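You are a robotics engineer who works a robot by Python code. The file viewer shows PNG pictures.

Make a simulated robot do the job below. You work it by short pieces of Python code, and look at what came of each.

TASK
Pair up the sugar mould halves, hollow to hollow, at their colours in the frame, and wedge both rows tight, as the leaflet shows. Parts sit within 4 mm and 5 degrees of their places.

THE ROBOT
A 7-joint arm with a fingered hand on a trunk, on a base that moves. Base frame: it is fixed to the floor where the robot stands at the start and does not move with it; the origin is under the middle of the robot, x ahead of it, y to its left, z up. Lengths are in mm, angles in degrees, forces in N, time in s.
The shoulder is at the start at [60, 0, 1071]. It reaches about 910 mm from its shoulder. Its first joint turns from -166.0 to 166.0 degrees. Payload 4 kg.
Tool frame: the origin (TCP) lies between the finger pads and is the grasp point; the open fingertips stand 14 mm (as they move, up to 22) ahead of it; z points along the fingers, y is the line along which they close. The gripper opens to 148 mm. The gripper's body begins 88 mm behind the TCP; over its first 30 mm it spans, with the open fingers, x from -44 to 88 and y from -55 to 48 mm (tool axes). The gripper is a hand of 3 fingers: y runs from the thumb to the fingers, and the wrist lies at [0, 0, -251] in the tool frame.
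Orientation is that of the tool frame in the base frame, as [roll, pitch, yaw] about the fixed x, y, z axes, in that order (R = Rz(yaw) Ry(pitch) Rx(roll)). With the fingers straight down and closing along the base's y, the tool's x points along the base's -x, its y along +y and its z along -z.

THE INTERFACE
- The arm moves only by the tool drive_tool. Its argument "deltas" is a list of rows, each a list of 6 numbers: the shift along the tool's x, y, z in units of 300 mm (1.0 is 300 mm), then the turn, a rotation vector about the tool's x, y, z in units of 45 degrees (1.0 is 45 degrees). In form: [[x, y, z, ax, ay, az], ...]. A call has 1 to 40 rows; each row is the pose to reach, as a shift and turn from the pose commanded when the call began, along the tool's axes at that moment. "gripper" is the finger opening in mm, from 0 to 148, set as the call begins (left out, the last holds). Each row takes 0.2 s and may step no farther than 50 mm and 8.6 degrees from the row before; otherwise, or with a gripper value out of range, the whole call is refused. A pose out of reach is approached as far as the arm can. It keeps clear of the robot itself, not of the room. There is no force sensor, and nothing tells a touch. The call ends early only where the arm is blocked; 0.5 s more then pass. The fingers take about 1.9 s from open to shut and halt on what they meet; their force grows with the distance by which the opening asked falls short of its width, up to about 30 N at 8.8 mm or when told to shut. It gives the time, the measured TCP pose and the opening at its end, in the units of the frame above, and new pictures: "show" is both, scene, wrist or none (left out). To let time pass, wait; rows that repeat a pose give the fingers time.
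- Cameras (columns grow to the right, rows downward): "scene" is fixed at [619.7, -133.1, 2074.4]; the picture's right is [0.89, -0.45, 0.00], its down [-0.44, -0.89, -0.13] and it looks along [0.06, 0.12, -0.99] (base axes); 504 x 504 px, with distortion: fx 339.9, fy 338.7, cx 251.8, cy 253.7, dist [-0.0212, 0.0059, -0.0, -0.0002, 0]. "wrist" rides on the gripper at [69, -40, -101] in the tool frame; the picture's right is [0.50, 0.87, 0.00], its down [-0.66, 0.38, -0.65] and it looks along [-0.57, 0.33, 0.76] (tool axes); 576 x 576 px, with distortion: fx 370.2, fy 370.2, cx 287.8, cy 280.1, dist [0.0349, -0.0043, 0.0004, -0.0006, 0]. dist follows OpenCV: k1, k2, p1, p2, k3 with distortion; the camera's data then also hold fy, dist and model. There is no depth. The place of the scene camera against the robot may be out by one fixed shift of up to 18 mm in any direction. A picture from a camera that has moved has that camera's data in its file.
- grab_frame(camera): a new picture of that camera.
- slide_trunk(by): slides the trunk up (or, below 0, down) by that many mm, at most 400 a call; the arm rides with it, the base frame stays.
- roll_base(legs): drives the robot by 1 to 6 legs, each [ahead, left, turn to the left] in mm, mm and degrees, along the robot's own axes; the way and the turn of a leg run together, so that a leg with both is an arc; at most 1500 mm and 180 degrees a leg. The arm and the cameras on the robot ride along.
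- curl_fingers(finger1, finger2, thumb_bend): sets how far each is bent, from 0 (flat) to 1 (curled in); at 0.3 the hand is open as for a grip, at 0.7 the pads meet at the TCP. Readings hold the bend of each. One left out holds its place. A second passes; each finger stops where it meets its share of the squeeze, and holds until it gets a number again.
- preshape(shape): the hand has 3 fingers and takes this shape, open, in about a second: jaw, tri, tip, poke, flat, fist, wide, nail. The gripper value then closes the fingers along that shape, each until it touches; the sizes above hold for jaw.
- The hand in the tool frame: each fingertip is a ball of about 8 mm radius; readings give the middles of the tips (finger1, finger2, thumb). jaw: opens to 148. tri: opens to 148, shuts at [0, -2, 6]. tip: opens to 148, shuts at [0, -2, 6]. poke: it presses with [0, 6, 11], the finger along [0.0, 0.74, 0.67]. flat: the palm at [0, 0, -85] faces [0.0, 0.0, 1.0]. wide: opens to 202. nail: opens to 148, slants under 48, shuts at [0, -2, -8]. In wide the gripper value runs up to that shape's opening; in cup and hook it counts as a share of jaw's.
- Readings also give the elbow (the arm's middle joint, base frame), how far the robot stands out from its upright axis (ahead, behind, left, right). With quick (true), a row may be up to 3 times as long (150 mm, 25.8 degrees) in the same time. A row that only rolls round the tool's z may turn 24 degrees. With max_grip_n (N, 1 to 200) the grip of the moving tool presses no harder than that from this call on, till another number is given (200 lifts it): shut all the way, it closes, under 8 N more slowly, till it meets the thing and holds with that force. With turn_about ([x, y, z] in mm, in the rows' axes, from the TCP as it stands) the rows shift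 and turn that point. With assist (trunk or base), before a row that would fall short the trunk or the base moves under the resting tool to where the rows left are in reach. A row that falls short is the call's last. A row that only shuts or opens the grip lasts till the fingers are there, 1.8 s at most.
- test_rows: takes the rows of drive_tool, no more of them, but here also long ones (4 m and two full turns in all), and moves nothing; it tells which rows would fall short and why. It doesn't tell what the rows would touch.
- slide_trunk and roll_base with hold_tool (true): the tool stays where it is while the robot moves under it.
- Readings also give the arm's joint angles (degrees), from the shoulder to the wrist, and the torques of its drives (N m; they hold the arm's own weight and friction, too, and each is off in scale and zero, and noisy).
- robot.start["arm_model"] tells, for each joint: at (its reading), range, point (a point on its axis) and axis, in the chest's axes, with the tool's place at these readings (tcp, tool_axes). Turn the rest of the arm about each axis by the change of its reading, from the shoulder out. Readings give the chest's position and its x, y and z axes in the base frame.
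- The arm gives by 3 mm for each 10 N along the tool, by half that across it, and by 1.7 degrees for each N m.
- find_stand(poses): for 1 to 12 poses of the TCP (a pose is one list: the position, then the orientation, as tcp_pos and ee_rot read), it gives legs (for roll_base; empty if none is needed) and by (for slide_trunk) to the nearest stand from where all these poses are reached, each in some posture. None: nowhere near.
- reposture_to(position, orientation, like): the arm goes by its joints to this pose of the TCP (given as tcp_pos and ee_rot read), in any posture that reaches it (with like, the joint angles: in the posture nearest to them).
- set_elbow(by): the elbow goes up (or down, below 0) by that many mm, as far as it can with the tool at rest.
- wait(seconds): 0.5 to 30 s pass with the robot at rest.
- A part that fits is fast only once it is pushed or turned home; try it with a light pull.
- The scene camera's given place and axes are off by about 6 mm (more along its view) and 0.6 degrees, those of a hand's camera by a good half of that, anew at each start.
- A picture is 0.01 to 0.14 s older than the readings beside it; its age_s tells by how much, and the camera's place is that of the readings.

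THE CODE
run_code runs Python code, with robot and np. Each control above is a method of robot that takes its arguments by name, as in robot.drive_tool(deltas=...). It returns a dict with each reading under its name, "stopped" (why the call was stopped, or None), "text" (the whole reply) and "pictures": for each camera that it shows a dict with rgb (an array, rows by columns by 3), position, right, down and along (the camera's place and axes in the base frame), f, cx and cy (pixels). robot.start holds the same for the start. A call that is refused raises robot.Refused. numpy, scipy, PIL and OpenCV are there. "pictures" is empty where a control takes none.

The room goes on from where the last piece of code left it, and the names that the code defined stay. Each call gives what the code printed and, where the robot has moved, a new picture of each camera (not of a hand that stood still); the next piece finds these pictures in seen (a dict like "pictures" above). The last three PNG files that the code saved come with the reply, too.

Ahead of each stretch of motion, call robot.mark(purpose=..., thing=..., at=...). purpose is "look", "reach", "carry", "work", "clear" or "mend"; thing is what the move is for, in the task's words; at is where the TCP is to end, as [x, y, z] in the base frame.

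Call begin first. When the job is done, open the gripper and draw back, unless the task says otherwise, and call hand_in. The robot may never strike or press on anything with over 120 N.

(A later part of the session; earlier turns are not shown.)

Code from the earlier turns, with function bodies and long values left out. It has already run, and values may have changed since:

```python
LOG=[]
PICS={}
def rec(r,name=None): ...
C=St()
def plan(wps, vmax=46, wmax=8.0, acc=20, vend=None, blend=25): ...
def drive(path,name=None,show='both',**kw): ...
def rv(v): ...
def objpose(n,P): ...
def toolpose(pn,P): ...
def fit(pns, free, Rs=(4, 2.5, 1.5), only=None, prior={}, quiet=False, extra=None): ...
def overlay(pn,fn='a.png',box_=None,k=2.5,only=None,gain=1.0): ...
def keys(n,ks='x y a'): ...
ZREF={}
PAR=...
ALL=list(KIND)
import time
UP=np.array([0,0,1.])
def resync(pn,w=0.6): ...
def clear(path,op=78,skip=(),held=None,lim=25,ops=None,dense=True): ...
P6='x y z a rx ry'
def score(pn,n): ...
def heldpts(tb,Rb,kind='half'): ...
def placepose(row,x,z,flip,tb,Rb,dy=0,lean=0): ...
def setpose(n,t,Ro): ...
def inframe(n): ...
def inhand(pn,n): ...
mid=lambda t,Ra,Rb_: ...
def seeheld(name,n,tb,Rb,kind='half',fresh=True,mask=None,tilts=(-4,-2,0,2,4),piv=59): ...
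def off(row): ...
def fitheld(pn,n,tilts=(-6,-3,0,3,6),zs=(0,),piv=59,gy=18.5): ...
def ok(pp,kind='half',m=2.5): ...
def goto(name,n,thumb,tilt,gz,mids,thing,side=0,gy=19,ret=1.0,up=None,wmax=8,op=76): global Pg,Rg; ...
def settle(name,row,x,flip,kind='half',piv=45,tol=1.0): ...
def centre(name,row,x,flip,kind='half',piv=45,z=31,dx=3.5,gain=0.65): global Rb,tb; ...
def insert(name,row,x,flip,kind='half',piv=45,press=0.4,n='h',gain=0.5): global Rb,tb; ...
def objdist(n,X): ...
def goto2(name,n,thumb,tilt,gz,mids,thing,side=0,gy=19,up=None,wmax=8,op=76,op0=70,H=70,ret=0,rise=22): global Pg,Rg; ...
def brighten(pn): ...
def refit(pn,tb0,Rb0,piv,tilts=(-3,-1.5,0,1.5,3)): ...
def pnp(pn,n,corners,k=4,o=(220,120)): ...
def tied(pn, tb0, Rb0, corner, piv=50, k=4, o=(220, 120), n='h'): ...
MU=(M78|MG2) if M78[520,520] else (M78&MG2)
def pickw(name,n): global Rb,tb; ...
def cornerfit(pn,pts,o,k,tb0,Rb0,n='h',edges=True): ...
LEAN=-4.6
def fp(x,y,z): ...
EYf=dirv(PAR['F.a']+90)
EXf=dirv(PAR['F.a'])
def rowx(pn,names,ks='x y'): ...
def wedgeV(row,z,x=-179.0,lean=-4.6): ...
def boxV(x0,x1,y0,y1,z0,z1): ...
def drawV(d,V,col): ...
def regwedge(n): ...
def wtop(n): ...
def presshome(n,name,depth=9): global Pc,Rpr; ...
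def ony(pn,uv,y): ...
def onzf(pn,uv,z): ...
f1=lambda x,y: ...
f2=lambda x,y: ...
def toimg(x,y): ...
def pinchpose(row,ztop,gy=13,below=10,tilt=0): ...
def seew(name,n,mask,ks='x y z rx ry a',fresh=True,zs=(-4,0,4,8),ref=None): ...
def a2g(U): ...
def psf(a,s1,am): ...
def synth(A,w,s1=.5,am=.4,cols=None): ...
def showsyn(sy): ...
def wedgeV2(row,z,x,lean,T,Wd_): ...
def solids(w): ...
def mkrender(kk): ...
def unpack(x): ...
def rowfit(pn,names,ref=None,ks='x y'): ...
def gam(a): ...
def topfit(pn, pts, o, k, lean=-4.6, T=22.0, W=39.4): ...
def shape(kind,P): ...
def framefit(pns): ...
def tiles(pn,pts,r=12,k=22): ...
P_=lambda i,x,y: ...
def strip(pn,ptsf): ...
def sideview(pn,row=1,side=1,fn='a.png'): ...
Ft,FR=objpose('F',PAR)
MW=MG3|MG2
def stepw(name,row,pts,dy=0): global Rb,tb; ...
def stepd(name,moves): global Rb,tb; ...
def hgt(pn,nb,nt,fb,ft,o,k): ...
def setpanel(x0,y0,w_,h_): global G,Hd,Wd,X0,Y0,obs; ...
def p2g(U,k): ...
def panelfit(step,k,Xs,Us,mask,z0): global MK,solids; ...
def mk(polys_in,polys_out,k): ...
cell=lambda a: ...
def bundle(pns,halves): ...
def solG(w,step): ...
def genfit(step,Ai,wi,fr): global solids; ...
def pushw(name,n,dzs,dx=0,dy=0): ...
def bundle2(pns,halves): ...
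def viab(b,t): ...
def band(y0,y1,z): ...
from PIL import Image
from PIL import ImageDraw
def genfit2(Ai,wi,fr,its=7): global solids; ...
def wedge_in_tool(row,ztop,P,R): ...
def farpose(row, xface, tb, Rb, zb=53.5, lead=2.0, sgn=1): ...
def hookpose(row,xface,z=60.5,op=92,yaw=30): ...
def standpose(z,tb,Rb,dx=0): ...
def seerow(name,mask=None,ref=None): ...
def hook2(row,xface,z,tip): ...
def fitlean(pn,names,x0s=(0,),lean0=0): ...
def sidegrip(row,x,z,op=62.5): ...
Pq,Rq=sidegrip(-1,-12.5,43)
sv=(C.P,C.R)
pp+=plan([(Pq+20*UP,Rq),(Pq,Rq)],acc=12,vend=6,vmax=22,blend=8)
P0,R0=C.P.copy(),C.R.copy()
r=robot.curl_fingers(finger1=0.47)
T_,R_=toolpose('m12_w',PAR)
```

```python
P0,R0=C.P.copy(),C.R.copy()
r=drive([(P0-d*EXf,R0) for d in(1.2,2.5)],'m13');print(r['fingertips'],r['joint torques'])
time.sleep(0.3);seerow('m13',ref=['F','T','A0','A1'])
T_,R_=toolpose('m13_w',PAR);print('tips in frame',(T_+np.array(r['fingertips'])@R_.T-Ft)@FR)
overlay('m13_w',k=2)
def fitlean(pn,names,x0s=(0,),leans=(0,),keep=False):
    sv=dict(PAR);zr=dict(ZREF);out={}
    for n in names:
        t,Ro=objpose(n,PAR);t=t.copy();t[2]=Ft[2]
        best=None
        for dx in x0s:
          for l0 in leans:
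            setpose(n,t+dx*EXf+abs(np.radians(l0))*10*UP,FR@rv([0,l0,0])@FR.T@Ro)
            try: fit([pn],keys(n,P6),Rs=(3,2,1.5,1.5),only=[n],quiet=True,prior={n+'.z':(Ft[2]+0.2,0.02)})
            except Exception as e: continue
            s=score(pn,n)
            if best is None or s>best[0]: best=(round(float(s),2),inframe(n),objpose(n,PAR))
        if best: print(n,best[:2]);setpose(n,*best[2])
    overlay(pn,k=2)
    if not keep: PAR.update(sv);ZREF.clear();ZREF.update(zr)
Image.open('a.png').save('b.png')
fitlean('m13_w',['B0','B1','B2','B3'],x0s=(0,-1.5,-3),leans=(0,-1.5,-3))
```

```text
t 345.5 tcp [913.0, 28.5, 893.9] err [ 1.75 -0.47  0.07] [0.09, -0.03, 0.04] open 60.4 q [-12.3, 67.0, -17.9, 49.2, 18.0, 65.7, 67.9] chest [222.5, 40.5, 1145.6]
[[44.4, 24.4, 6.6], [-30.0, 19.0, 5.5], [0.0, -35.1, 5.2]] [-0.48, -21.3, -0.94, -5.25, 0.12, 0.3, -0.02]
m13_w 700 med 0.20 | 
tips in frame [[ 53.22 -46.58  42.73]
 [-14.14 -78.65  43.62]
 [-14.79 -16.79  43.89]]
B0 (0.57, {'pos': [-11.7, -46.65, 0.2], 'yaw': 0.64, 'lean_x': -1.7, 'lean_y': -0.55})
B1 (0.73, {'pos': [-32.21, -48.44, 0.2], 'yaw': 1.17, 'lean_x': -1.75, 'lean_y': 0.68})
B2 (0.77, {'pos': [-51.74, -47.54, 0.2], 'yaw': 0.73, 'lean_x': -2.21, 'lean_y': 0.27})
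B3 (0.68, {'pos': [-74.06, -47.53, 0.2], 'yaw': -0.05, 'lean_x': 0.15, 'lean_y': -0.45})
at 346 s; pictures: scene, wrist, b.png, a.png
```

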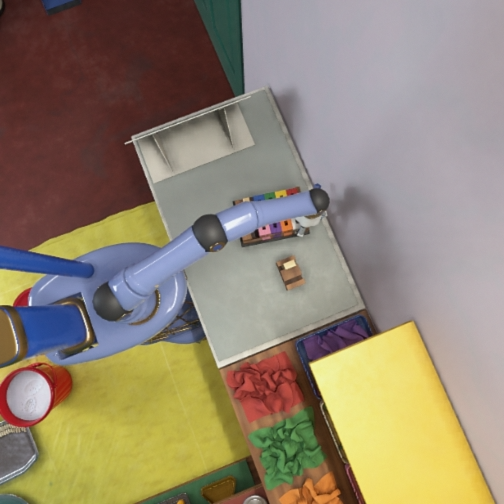

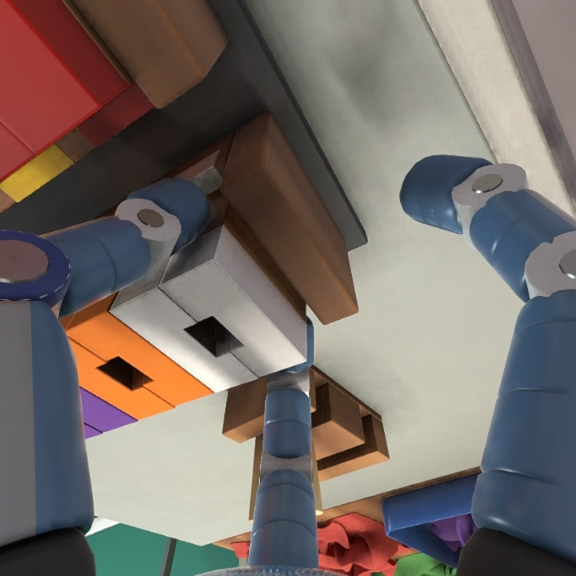

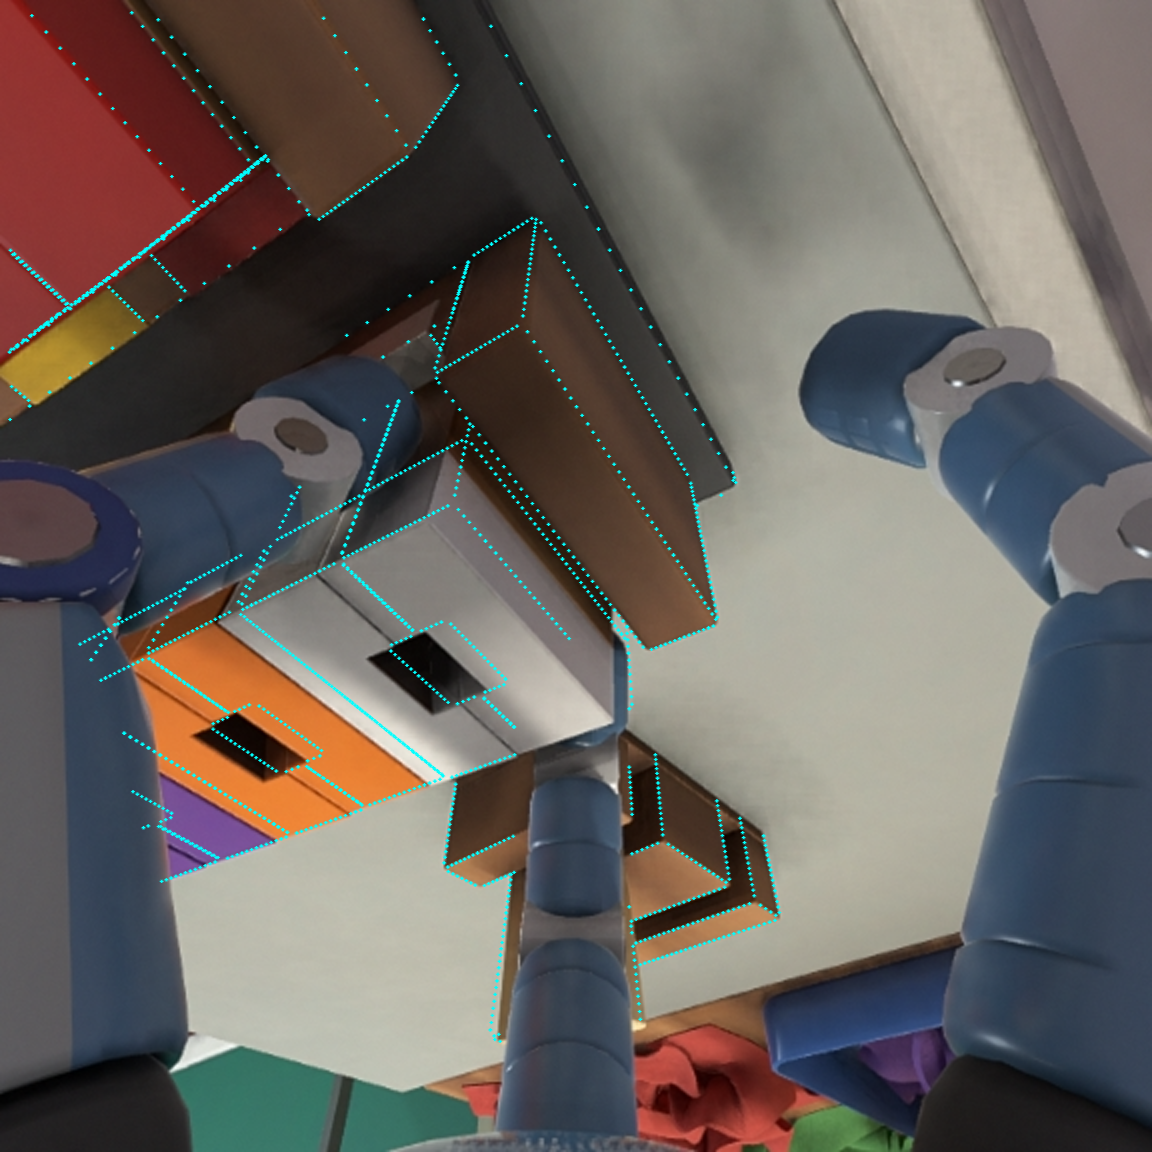

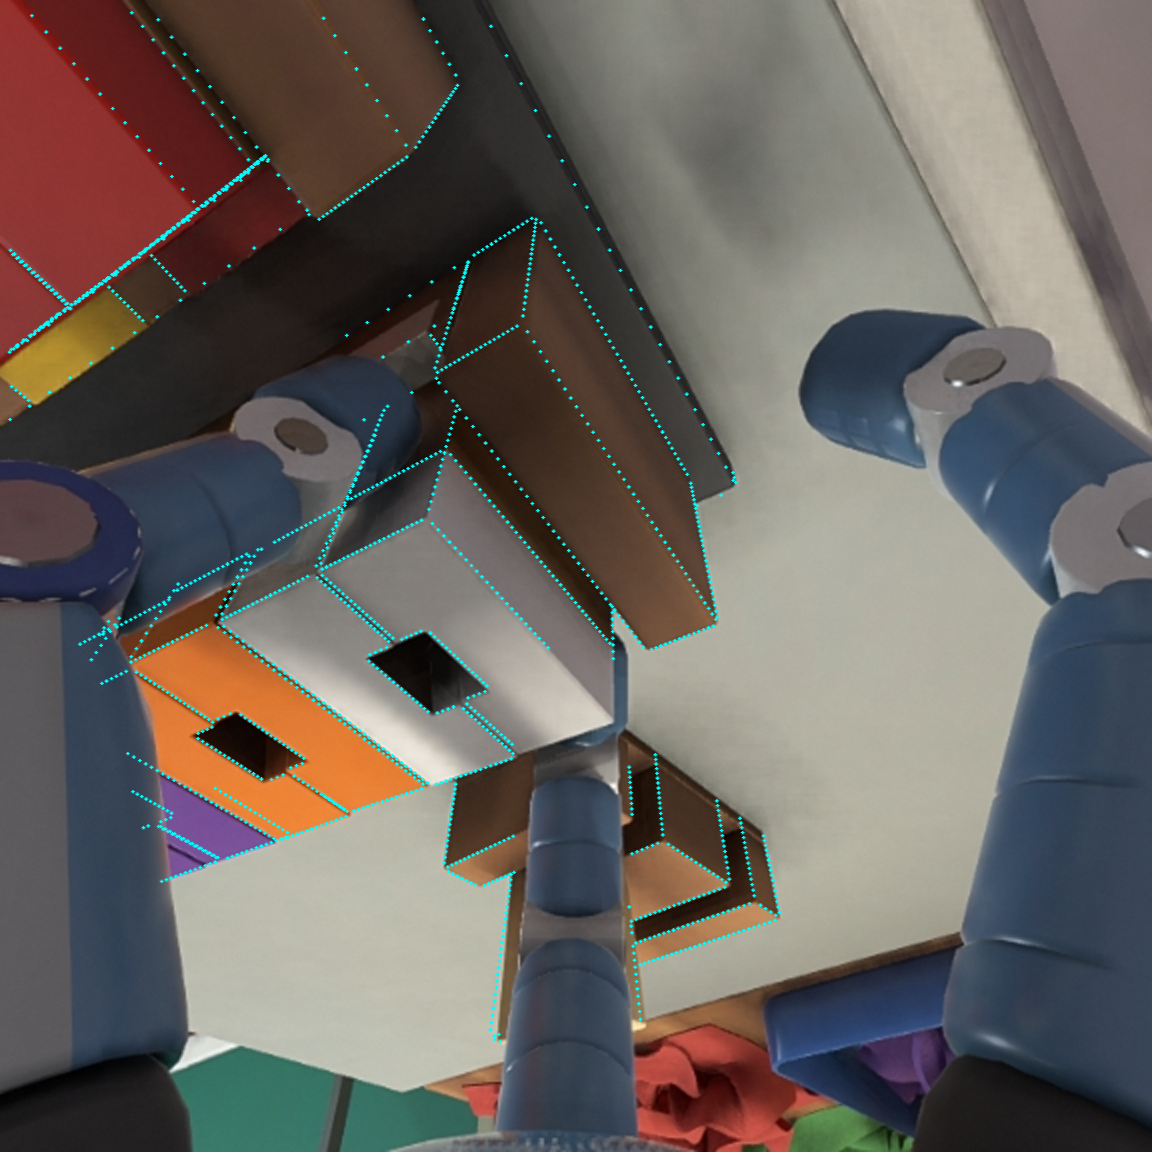

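```python
P0,R0=C.P.copy(),C.R.copy()
r=drive([(P0-0.7*EXf-0.7*UP,R0)])
P0=C.P.copy()
Pg,Rg=pinchpose(1,84.6,below=12)
pp=[(P0,R0),(P0+3*UP+1*EXf,R0),(P0+16*UP+1*EXf,R0)]
sv=(C.P,C.R);C.P,C.R=pp[-1]
pp+=plan([(P0+62*UP,R0),(Pg+38*UP,Rg),(Pg,Rg)],acc=22,vend=9,vmax=44,blend=20)
C.P,C.R=sv
cl=clear(pp[2:],74,lim=12,dense=False);print(len(pp),cl)
robot.mark(purpose='mend',thing='wedge (too deep in the red row)',at=Pg.round().tolist())
r=drive(pp,'m14',gripper=74);print(r['fingertips'],r['bend'])
time.sleep(0.3)
seew('m14','WA',MU,zs=(0,),ref=['F','T']+['A%d'%i for i in range(8)]);resync('m14_w',1.0)
t_,R_=inhand('m14_w','WA');print('grip',t_+R_@[0,0,68])
overlay('m14_w',k=2);Image.open('a.png').save('b.png')
fitlean('m14_w',['SB','B7','B6','B5','B4'],x0s=(0,-1.5,-3),leans=(0,))
```

```text
t 346.0 tcp [912.1, 28.9, 894.9] err [ 1.53 -0.26  1.77] [0.18, -0.01, -0.06] open 60.4 q [-12.3, 66.8, -17.9, 49.8, 18.1, 65.5, 67.8] chest [222.5, 40.5, 1145.7]
15 {'A0': (11.0, 'th', 0), 'A1': (9.9, 'th', 0), 'A7': (10.9, 'f2', 12), 'B0': (3.8, 'th', 0), 'B1': (3.9, 'th', 0), 'SA': (9.8, 'f1', 12), 'WA': (9.9, 'f2', 12)}
t 350.2 tcp [746.7, 171.4, 923.2] err [ 1.13 -2.19  0.06] [0.39, -0.11, 0.08] open 73.9 q [-26.7, 38.5, -6.7, 99.2, 6.7, 42.5, 26.4] chest [222.6, 40.5, 1146.1]
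[[38.9, 22.8, 5.9], [-38.1, 22.9, 6.0], [-0.4, -44.7, 6.2]] [0.5, 0.5, 0.5]
WA 0.62 {'pos': [-179.11, 45.15, 3.94], 'yaw': -0.74, 'lean_x': -4.34, 'lean_y': 0.84} top 83.7 seen tcp [745.82 170.54 921.81] cmd [745.57 173.59 923.14]
cmd error [ 0.25 -3.04 -1.34] [0.22, -0.01, 0.19]
grip [ 1.97 12.1   5.52]
SB (0.38, {'pos': [-171.14, -47.26, 0.2], 'yaw': -1.6, 'lean_x': -0.14, 'lean_y': 3.24})
B7 (0.93, {'pos': [-152.7, -45.18, 0.2], 'yaw': 1.0, 'lean_x': -0.27, 'lean_y': -1.35})
B6 (0.78, {'pos': [-133.32, -45.77, 0.2], 'yaw': 0.59, 'lean_x': 0.26, 'lean_y': -0.0})
B5 (0.72, {'pos': [-112.63, -46.37, 0.2], 'yaw': 0.87, 'lean_x': -0.36, 'lean_y': -0.22})
B4 (0.8, {'pos': [-92.7, -46.45, 0.2], 'yaw': 1.48, 'lean_x': -0.63, 'lean_y': -0.29})
at 350 s; pictures: scene, wrist, b.png, a.png
```

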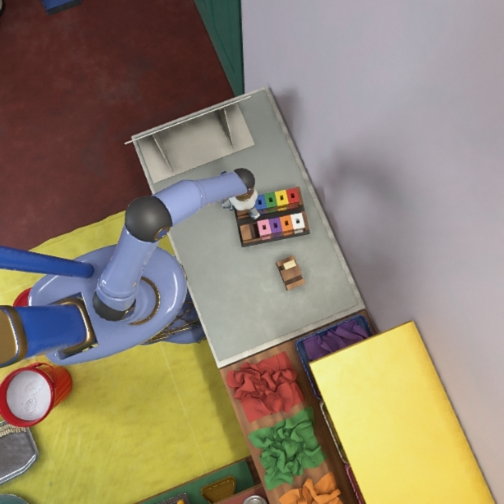

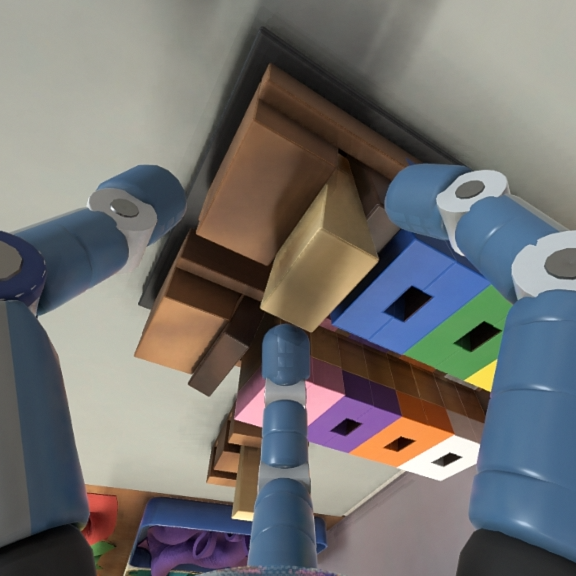

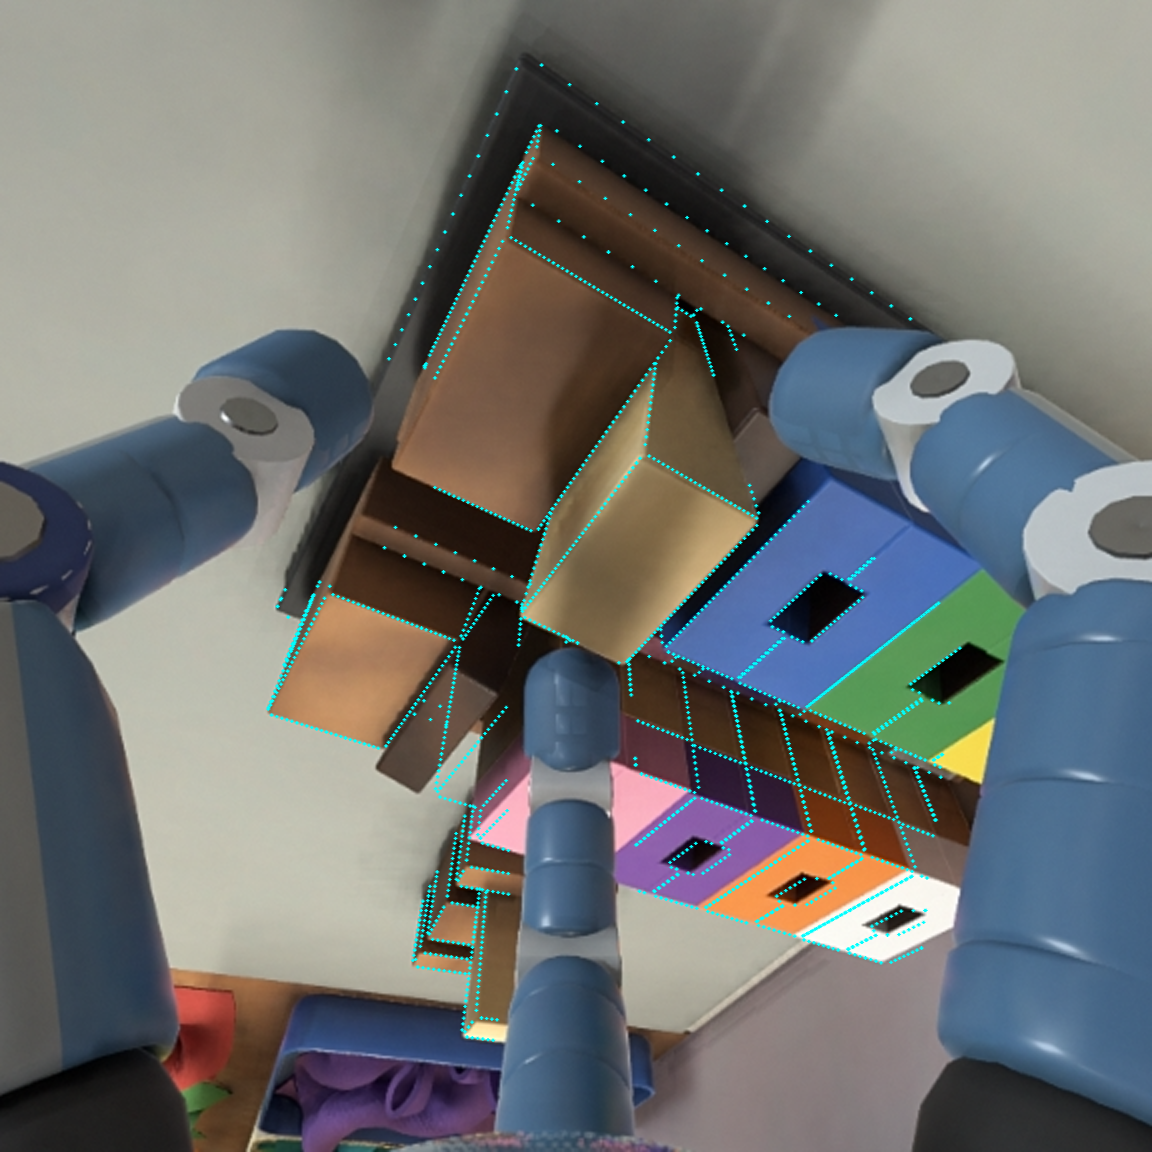

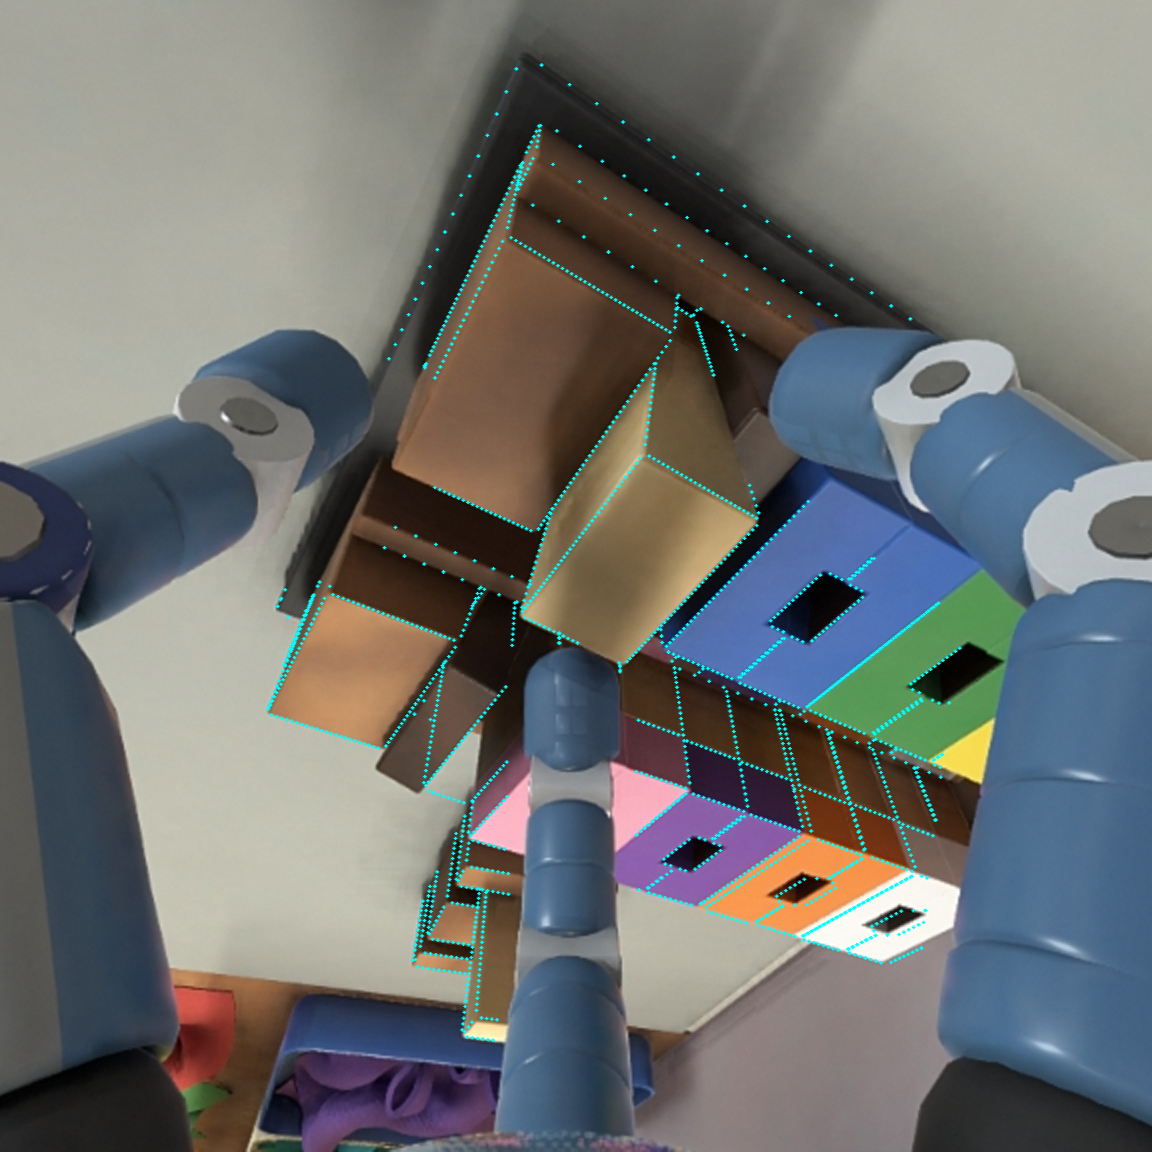

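```python
pn='m14_w'
best=None;t0,Ro0=objpose('SB',PAR);svP=dict(PAR)
for xf in(-175,-177,-179):
    for dl in(-1.5,0,1.5):
        l0=-np.degrees(np.arctan((191.8+xf)/50))+dl;Rl=rv([0,l0,0])
        setpose('SB',Ft+FR@(np.array([xf,-47,0])+Rl@[7.2,0,0]),FR@Rl@FR.T@Ro0)
        try: fit([pn],keys('SB',P6),Rs=(4,2,1.5,1.5),only=['SB'],quiet=True,prior={'SB.z':(Ft[2]+2.0,0.02)})
        except Exception as e: continue
        s=score(pn,'SB')
        if best is None or s>best[0]: best=(s,inframe('SB'),objpose('SB',PAR))
print(best[:2]);setpose('SB',*best[2])
for i in range(8):
    t,Ro=objpose('B%d'%i,PAR);setpose('B%d'%i,t-2.8*EXf,Ro)
overlay(pn,k=4,box_=(120,230,420,500))
def crop(pn,box,k): return Image.fromarray(gam(np.asarray(PICS[pn]['rgb']).astype(float))).crop(box).resize(((box[2]-box[0])*k,(box[3]-box[1])*k),Image.LANCZOS)
M=Image.new('RGB',(1500,600))
M.paste(crop('m7_w',(0,280,125,400),4),(0,0));M.paste(crop('m3_w',(0,130,125,250),4),(500,0));M.paste(crop('m3_s',(230,205,280,255),10),(1000,0));M.save('b.png')
```

```text
(0.6268441402527999, {'pos': [-171.76, -45.83, 2.0], 'yaw': -0.06, 'lean_x': -14.19, 'lean_y': 0.01})
at 350 s; pictures: a.png, b.png
```

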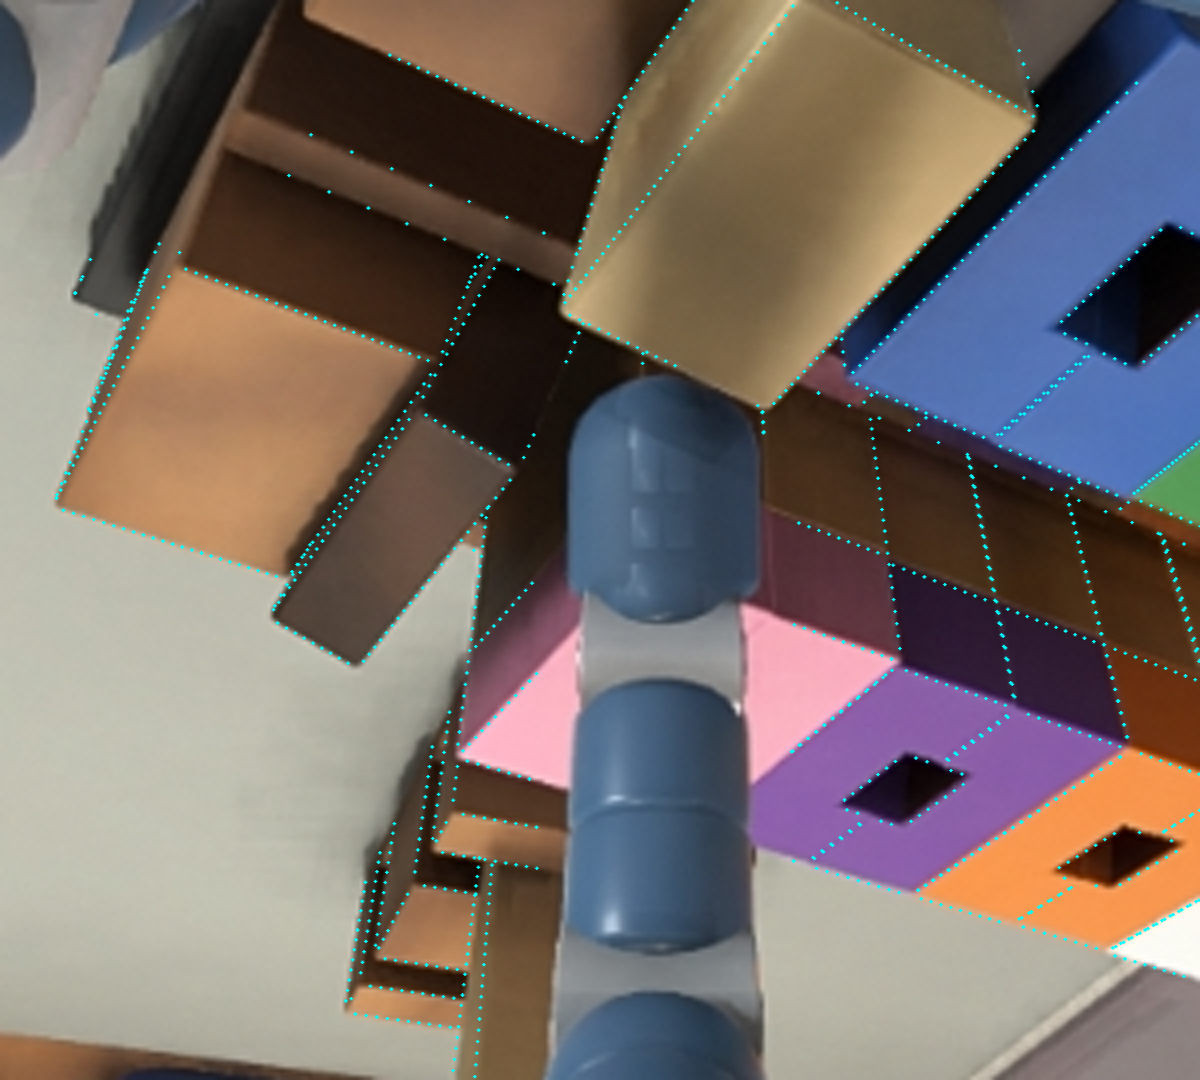

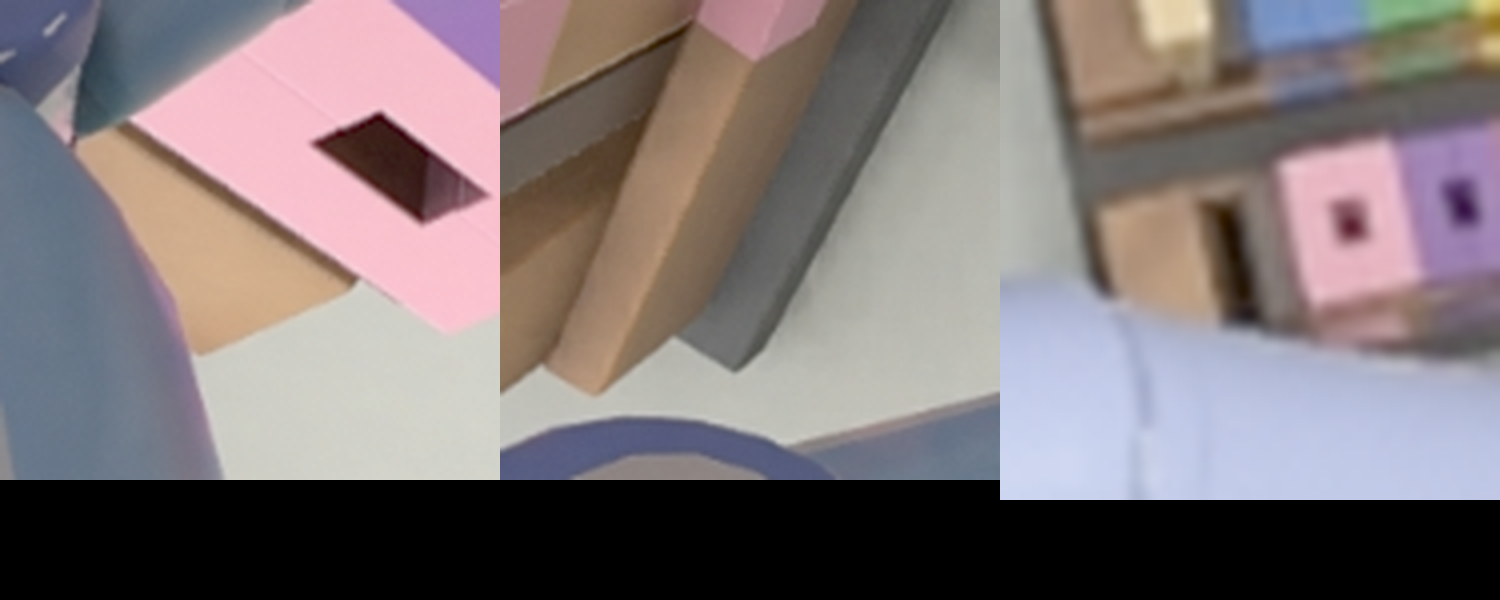

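```python
r=drive([(C.P+1.7*EYf-1.0*EXf,C.R)],gripper=60)
r=drive([(C.P,C.R)],gripper=39,max_grip_n=16);print(r['fingertips'],r['bend']);time.sleep(0.5)
seew('m15','WA',MW,zs=(0,),ref=['F','T']+['A%d'%i for i in range(8)]);resync('m15_w',0.5)
tb,Rb=inhand('m15_w','WA');print('grip',tb+Rb@[0,0,68])
overlay('m15_w',k=3,box_=(120,40,540,440))
```

```text
t 350.9 tcp [745.7, 173.1, 922.1] err [0.38 0.65 0.29] [0.16, -0.1, -0.22] open 63.4 q [-27.0, 38.6, -6.7, 99.2, 6.7, 42.4, 26.7] chest [222.5, 40.6, 1146.1]
t 352.4 tcp [746.7, 172.6, 922.9] err [1.38 0.15 1.09] [0.14, -0.2, -0.22] open 40.1 q [-26.9, 38.7, -6.7, 99.0, 6.7, 42.4, 26.7] chest [223.0, 40.4, 1146.1]
[[26.5, 13.2, 5.6], [-25.9, 12.9, 5.8], [0.1, -23.1, 3.6]] [0.58, 0.59, 0.6]
WA 0.65 {'pos': [-179.13, 45.28, 3.91], 'yaw': -0.8, 'lean_x': -4.32, 'lean_y': 0.67} top 83.67 seen tcp [747.31 172.09 920.9 ] cmd [745.32 172.45 921.81]
cmd error [ 1.99 -0.36 -0.91] [0.03, -0.09, -0.07]
grip [ 0.03 11.07  4.66]
at 352 s; pictures: scene, wrist, a.png
```

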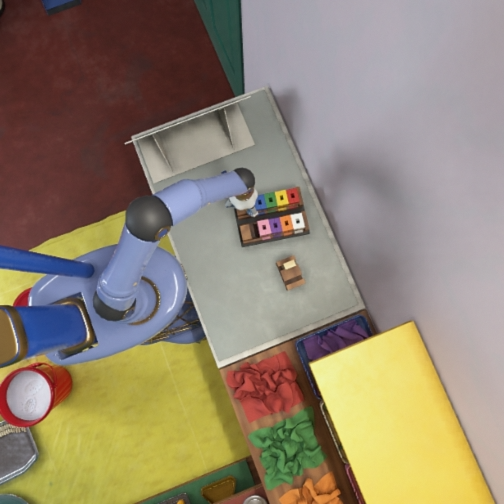

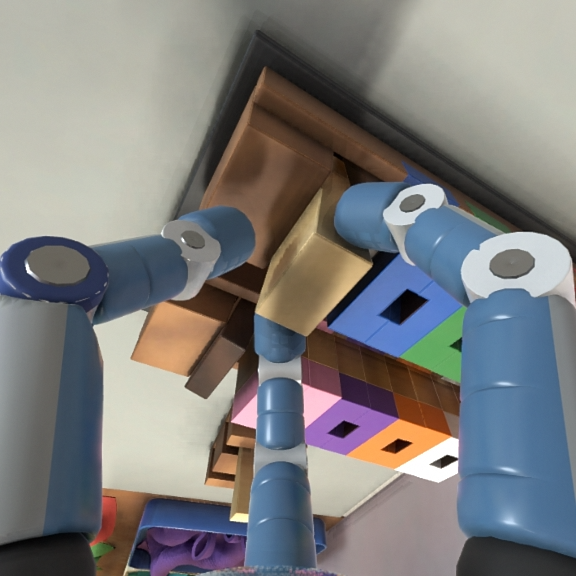

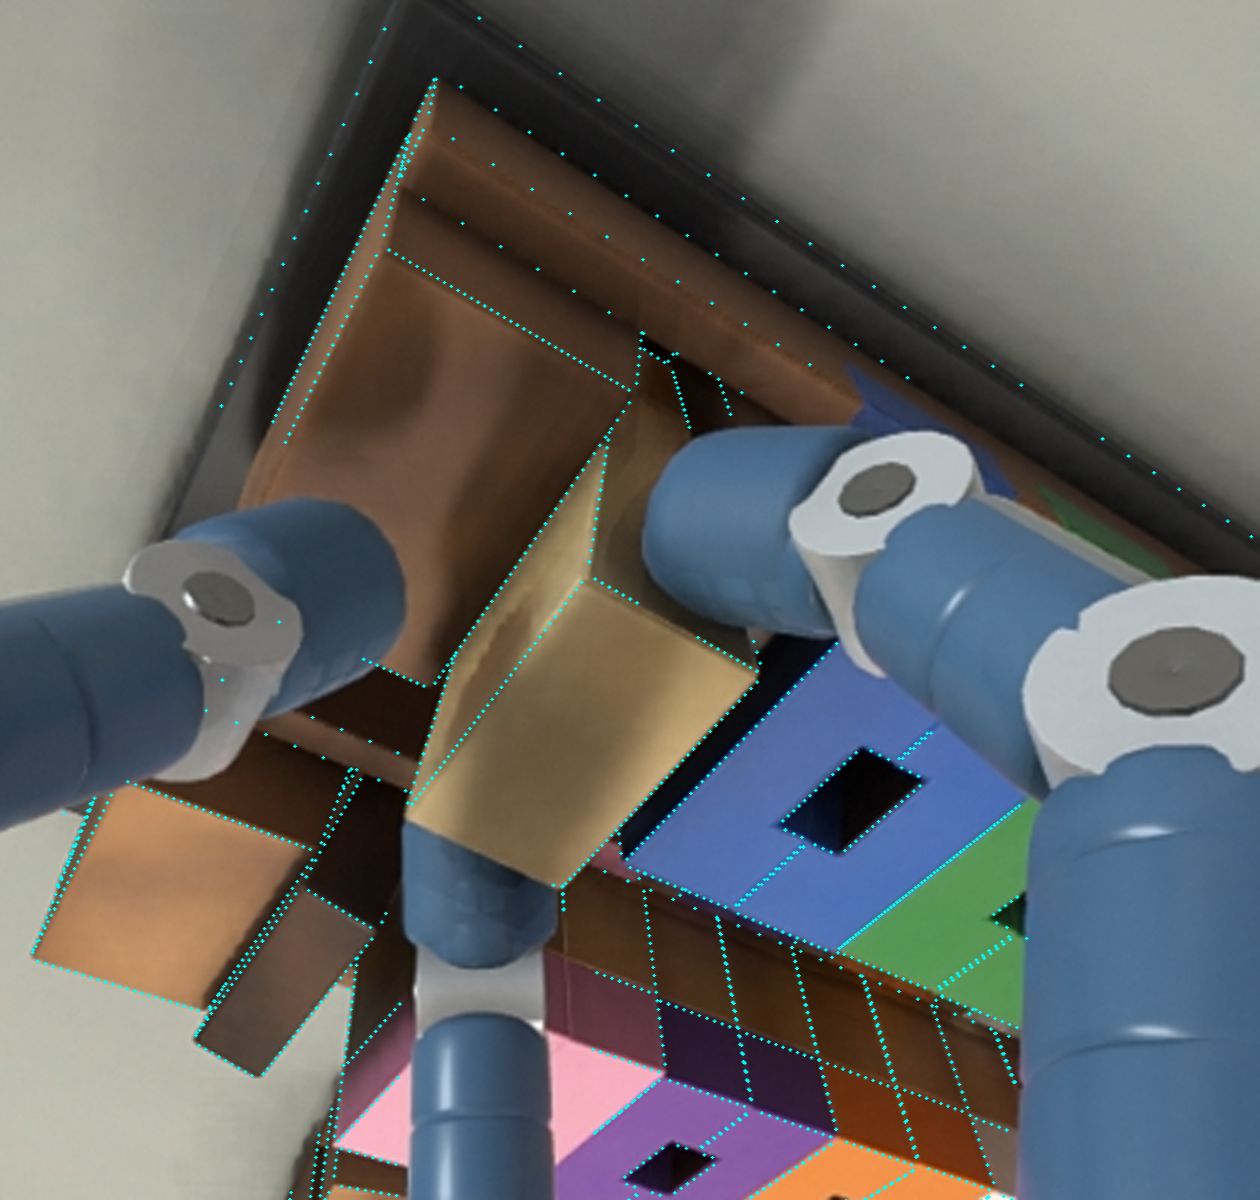

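```python
ALL.remove('WA')
P0,R0=C.P.copy(),C.R.copy();ax=-0.083*EXf+UP
Ps,Rs_=placepose(-1,-208,61,True,tb,Rb,lean=LEAN)
pp=[(P0+d*ax,R0) for d in(2,6,16,34)]
sv=(C.P,C.R);C.P,C.R=pp[-1]
pp+=plan([(P0+66*ax,R0),(P0+70*ax-20*EXf-25*EYf,mid(.4,R0,Rs_)),(Ps+10*UP,Rs_),(Ps,Rs_)],acc=22,vend=8,vmax=32,blend=10)
C.P,C.R=sv
print(len(pp),clear(pp[4:],48,held=heldpts(tb,Rb,'wedge'),lim=15,dense=False))
robot.mark(purpose='mend',thing='wedge (into the white row, standing its spacer up)',at=placepose(-1,-182.5,20,True,tb,Rb,lean=LEAN)[0].round().tolist())
r=drive(pp,'m16');print(r['fingertips']);time.sleep(0.4)
tb,Rb=seeheld('m16','h',tb,Rb,kind='wedge',mask=MW,piv=68,tilts=(-3,-1,1,3));resync('m16_w',1.0)
overlay('m16_w',k=3,box_=(120,40,540,440))
```

```text
11 {'F': (6.1, 'held', 0), 'SB': (10.4, 'held', 6), 'SA': (5.8, 'held', 0)}
t 355.1 tcp [693.5, 91.4, 978.7] err [-0.63  1.3   0.78] [-0.19, -0.05, -0.29] open 39.2 q [-20.2, 23.4, -8.6, 113.9, 5.8, 42.4, 17.5] chest [222.5, 40.5, 1146.1]
[[26.0, 14.0, 6.1], [-24.5, 14.3, 6.0], [0.2, -27.7, 6.4]]
m16_w 970 med 0.27 | 
score 0.50 (0.50) moved 4.0 mm 1.4 deg in tool: bottom [ 0.54 15.03 69.92] grip [ 3.1  10.52  2.12]
{'x': 0.18, 'y': 0.4, 'z': -0.59, 'rx': -0.01, 'ry': -0.1, 'rz': -0.0} {'pos': [-209.81, -44.15, 63.79], 'yaw': 0.26, 'lean_x': -4.31, 'lean_y': 1.39}
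cmd error [-0.44  1.7   0.19] [-0.2, -0.14, -0.3]
at 355 s; pictures: scene, wrist, a.png
```

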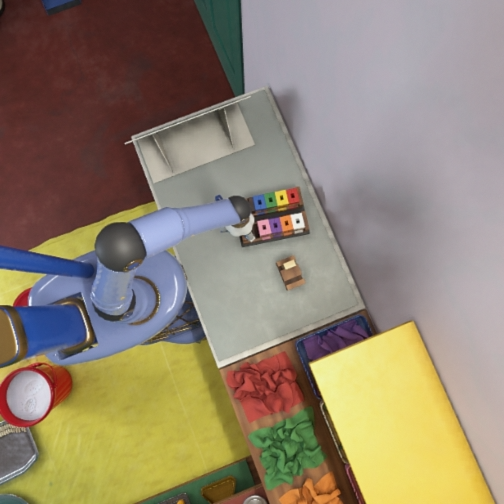

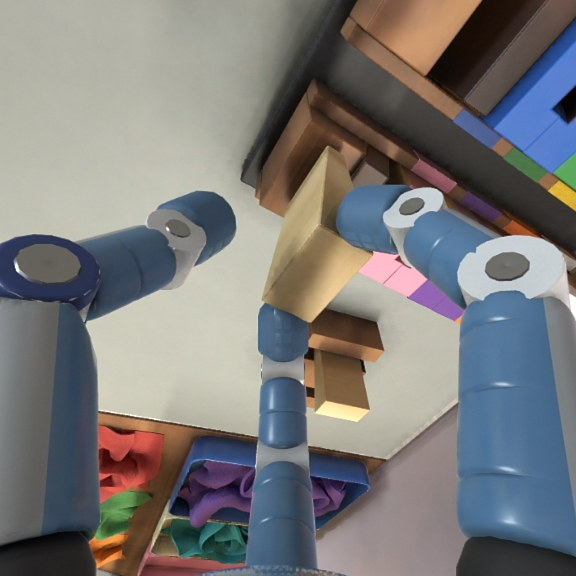

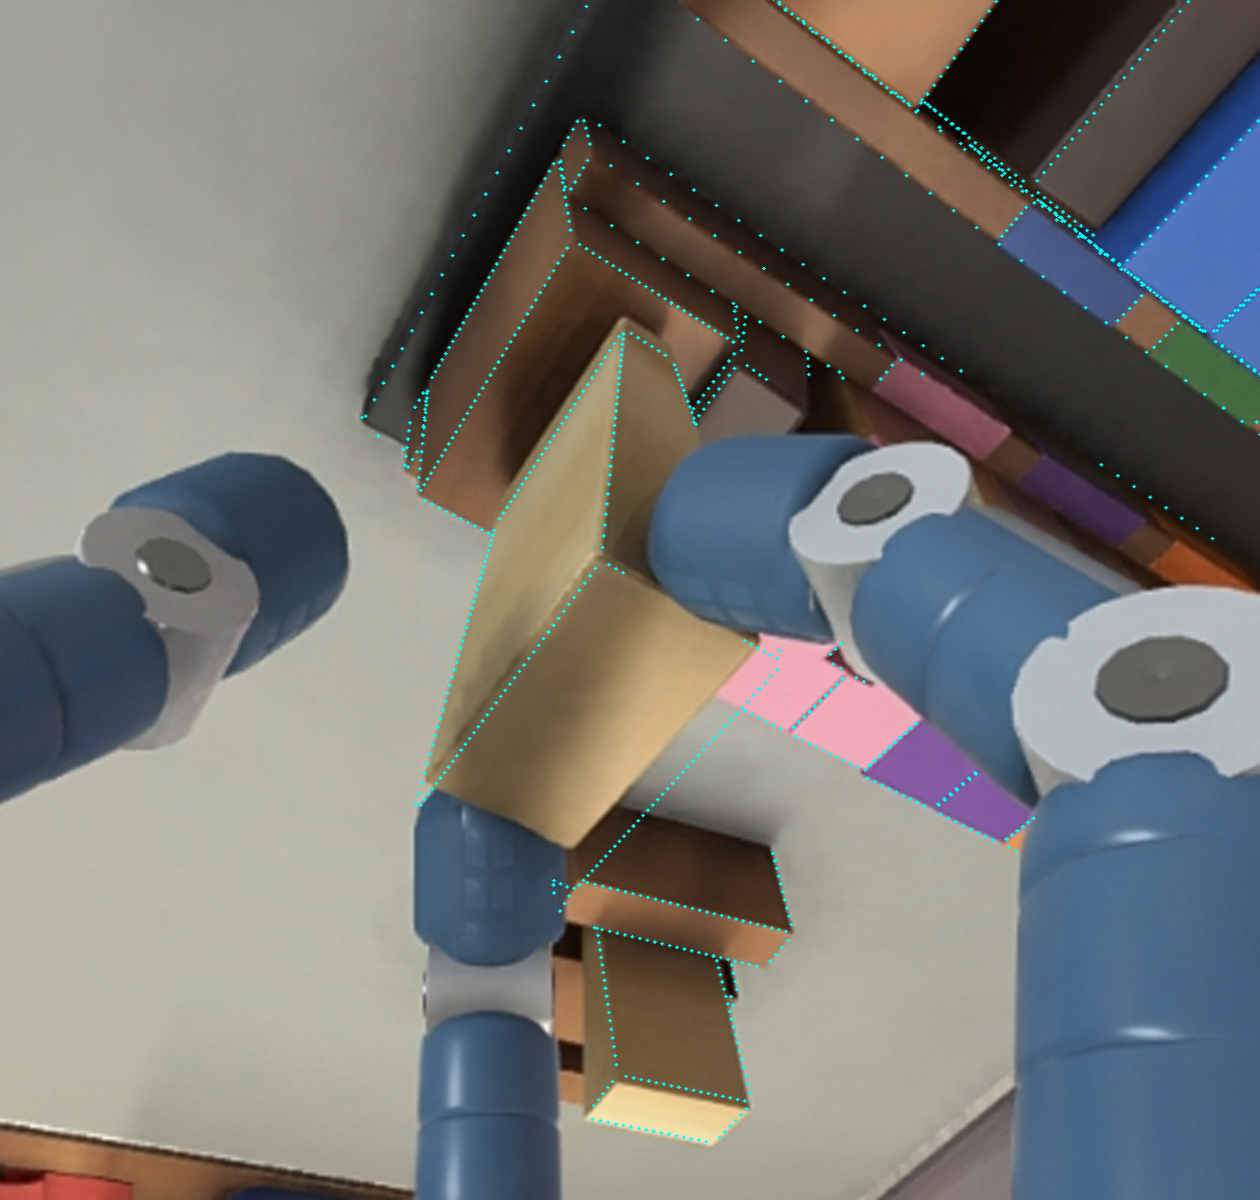

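```python
T_,R_=toolpose('m16_w',PAR);tb_,Rb_=inhand('m15_w','WA');setpose('h',T_+R_@(tb_+[0,0,7]),R_@Rb_)
tb,Rb=fitheld('m16_w','h',tilts=(-3,0,3),zs=(-3,-1.5,0,1.5),piv=75)
print(inframe('h'))
overlay('m16_w',k=3,box_=(120,40,540,440))
ns=[k for k in PICS if k.endswith('_w') and (k.startswith('k2') or k.startswith('k1'))]
M=Image.new('RGB',(8*240,4*260))
for i,k in enumerate(ns[:32]):
    im_=Image.fromarray(np.asarray(PICS[k]['rgb']).astype(np.uint8)).crop((200,120,440,380));z_=(FR.T@(np.array(PICS[k]['tcp'])-Ft));ImageDraw.Draw(im_).text((4,4),k+' %.0f %.0f'%(z_[1],z_[2]),fill=(255,0,0));M.paste(im_,((i%8)*240,(i//8)*260))
M.save('b.png')
```

```text
score 0.66 (0.66) moved 3.1 mm 1.2 deg in tool: bottom [-3.2  18.14 80.96] grip [-0.75 13.09  6.17]
{'pos': [-206.56, -47.71, 52.74], 'yaw': -0.91, 'lean_x': -4.36, 'lean_y': 1.1}
at 355 s; pictures: a.png, b.png
```

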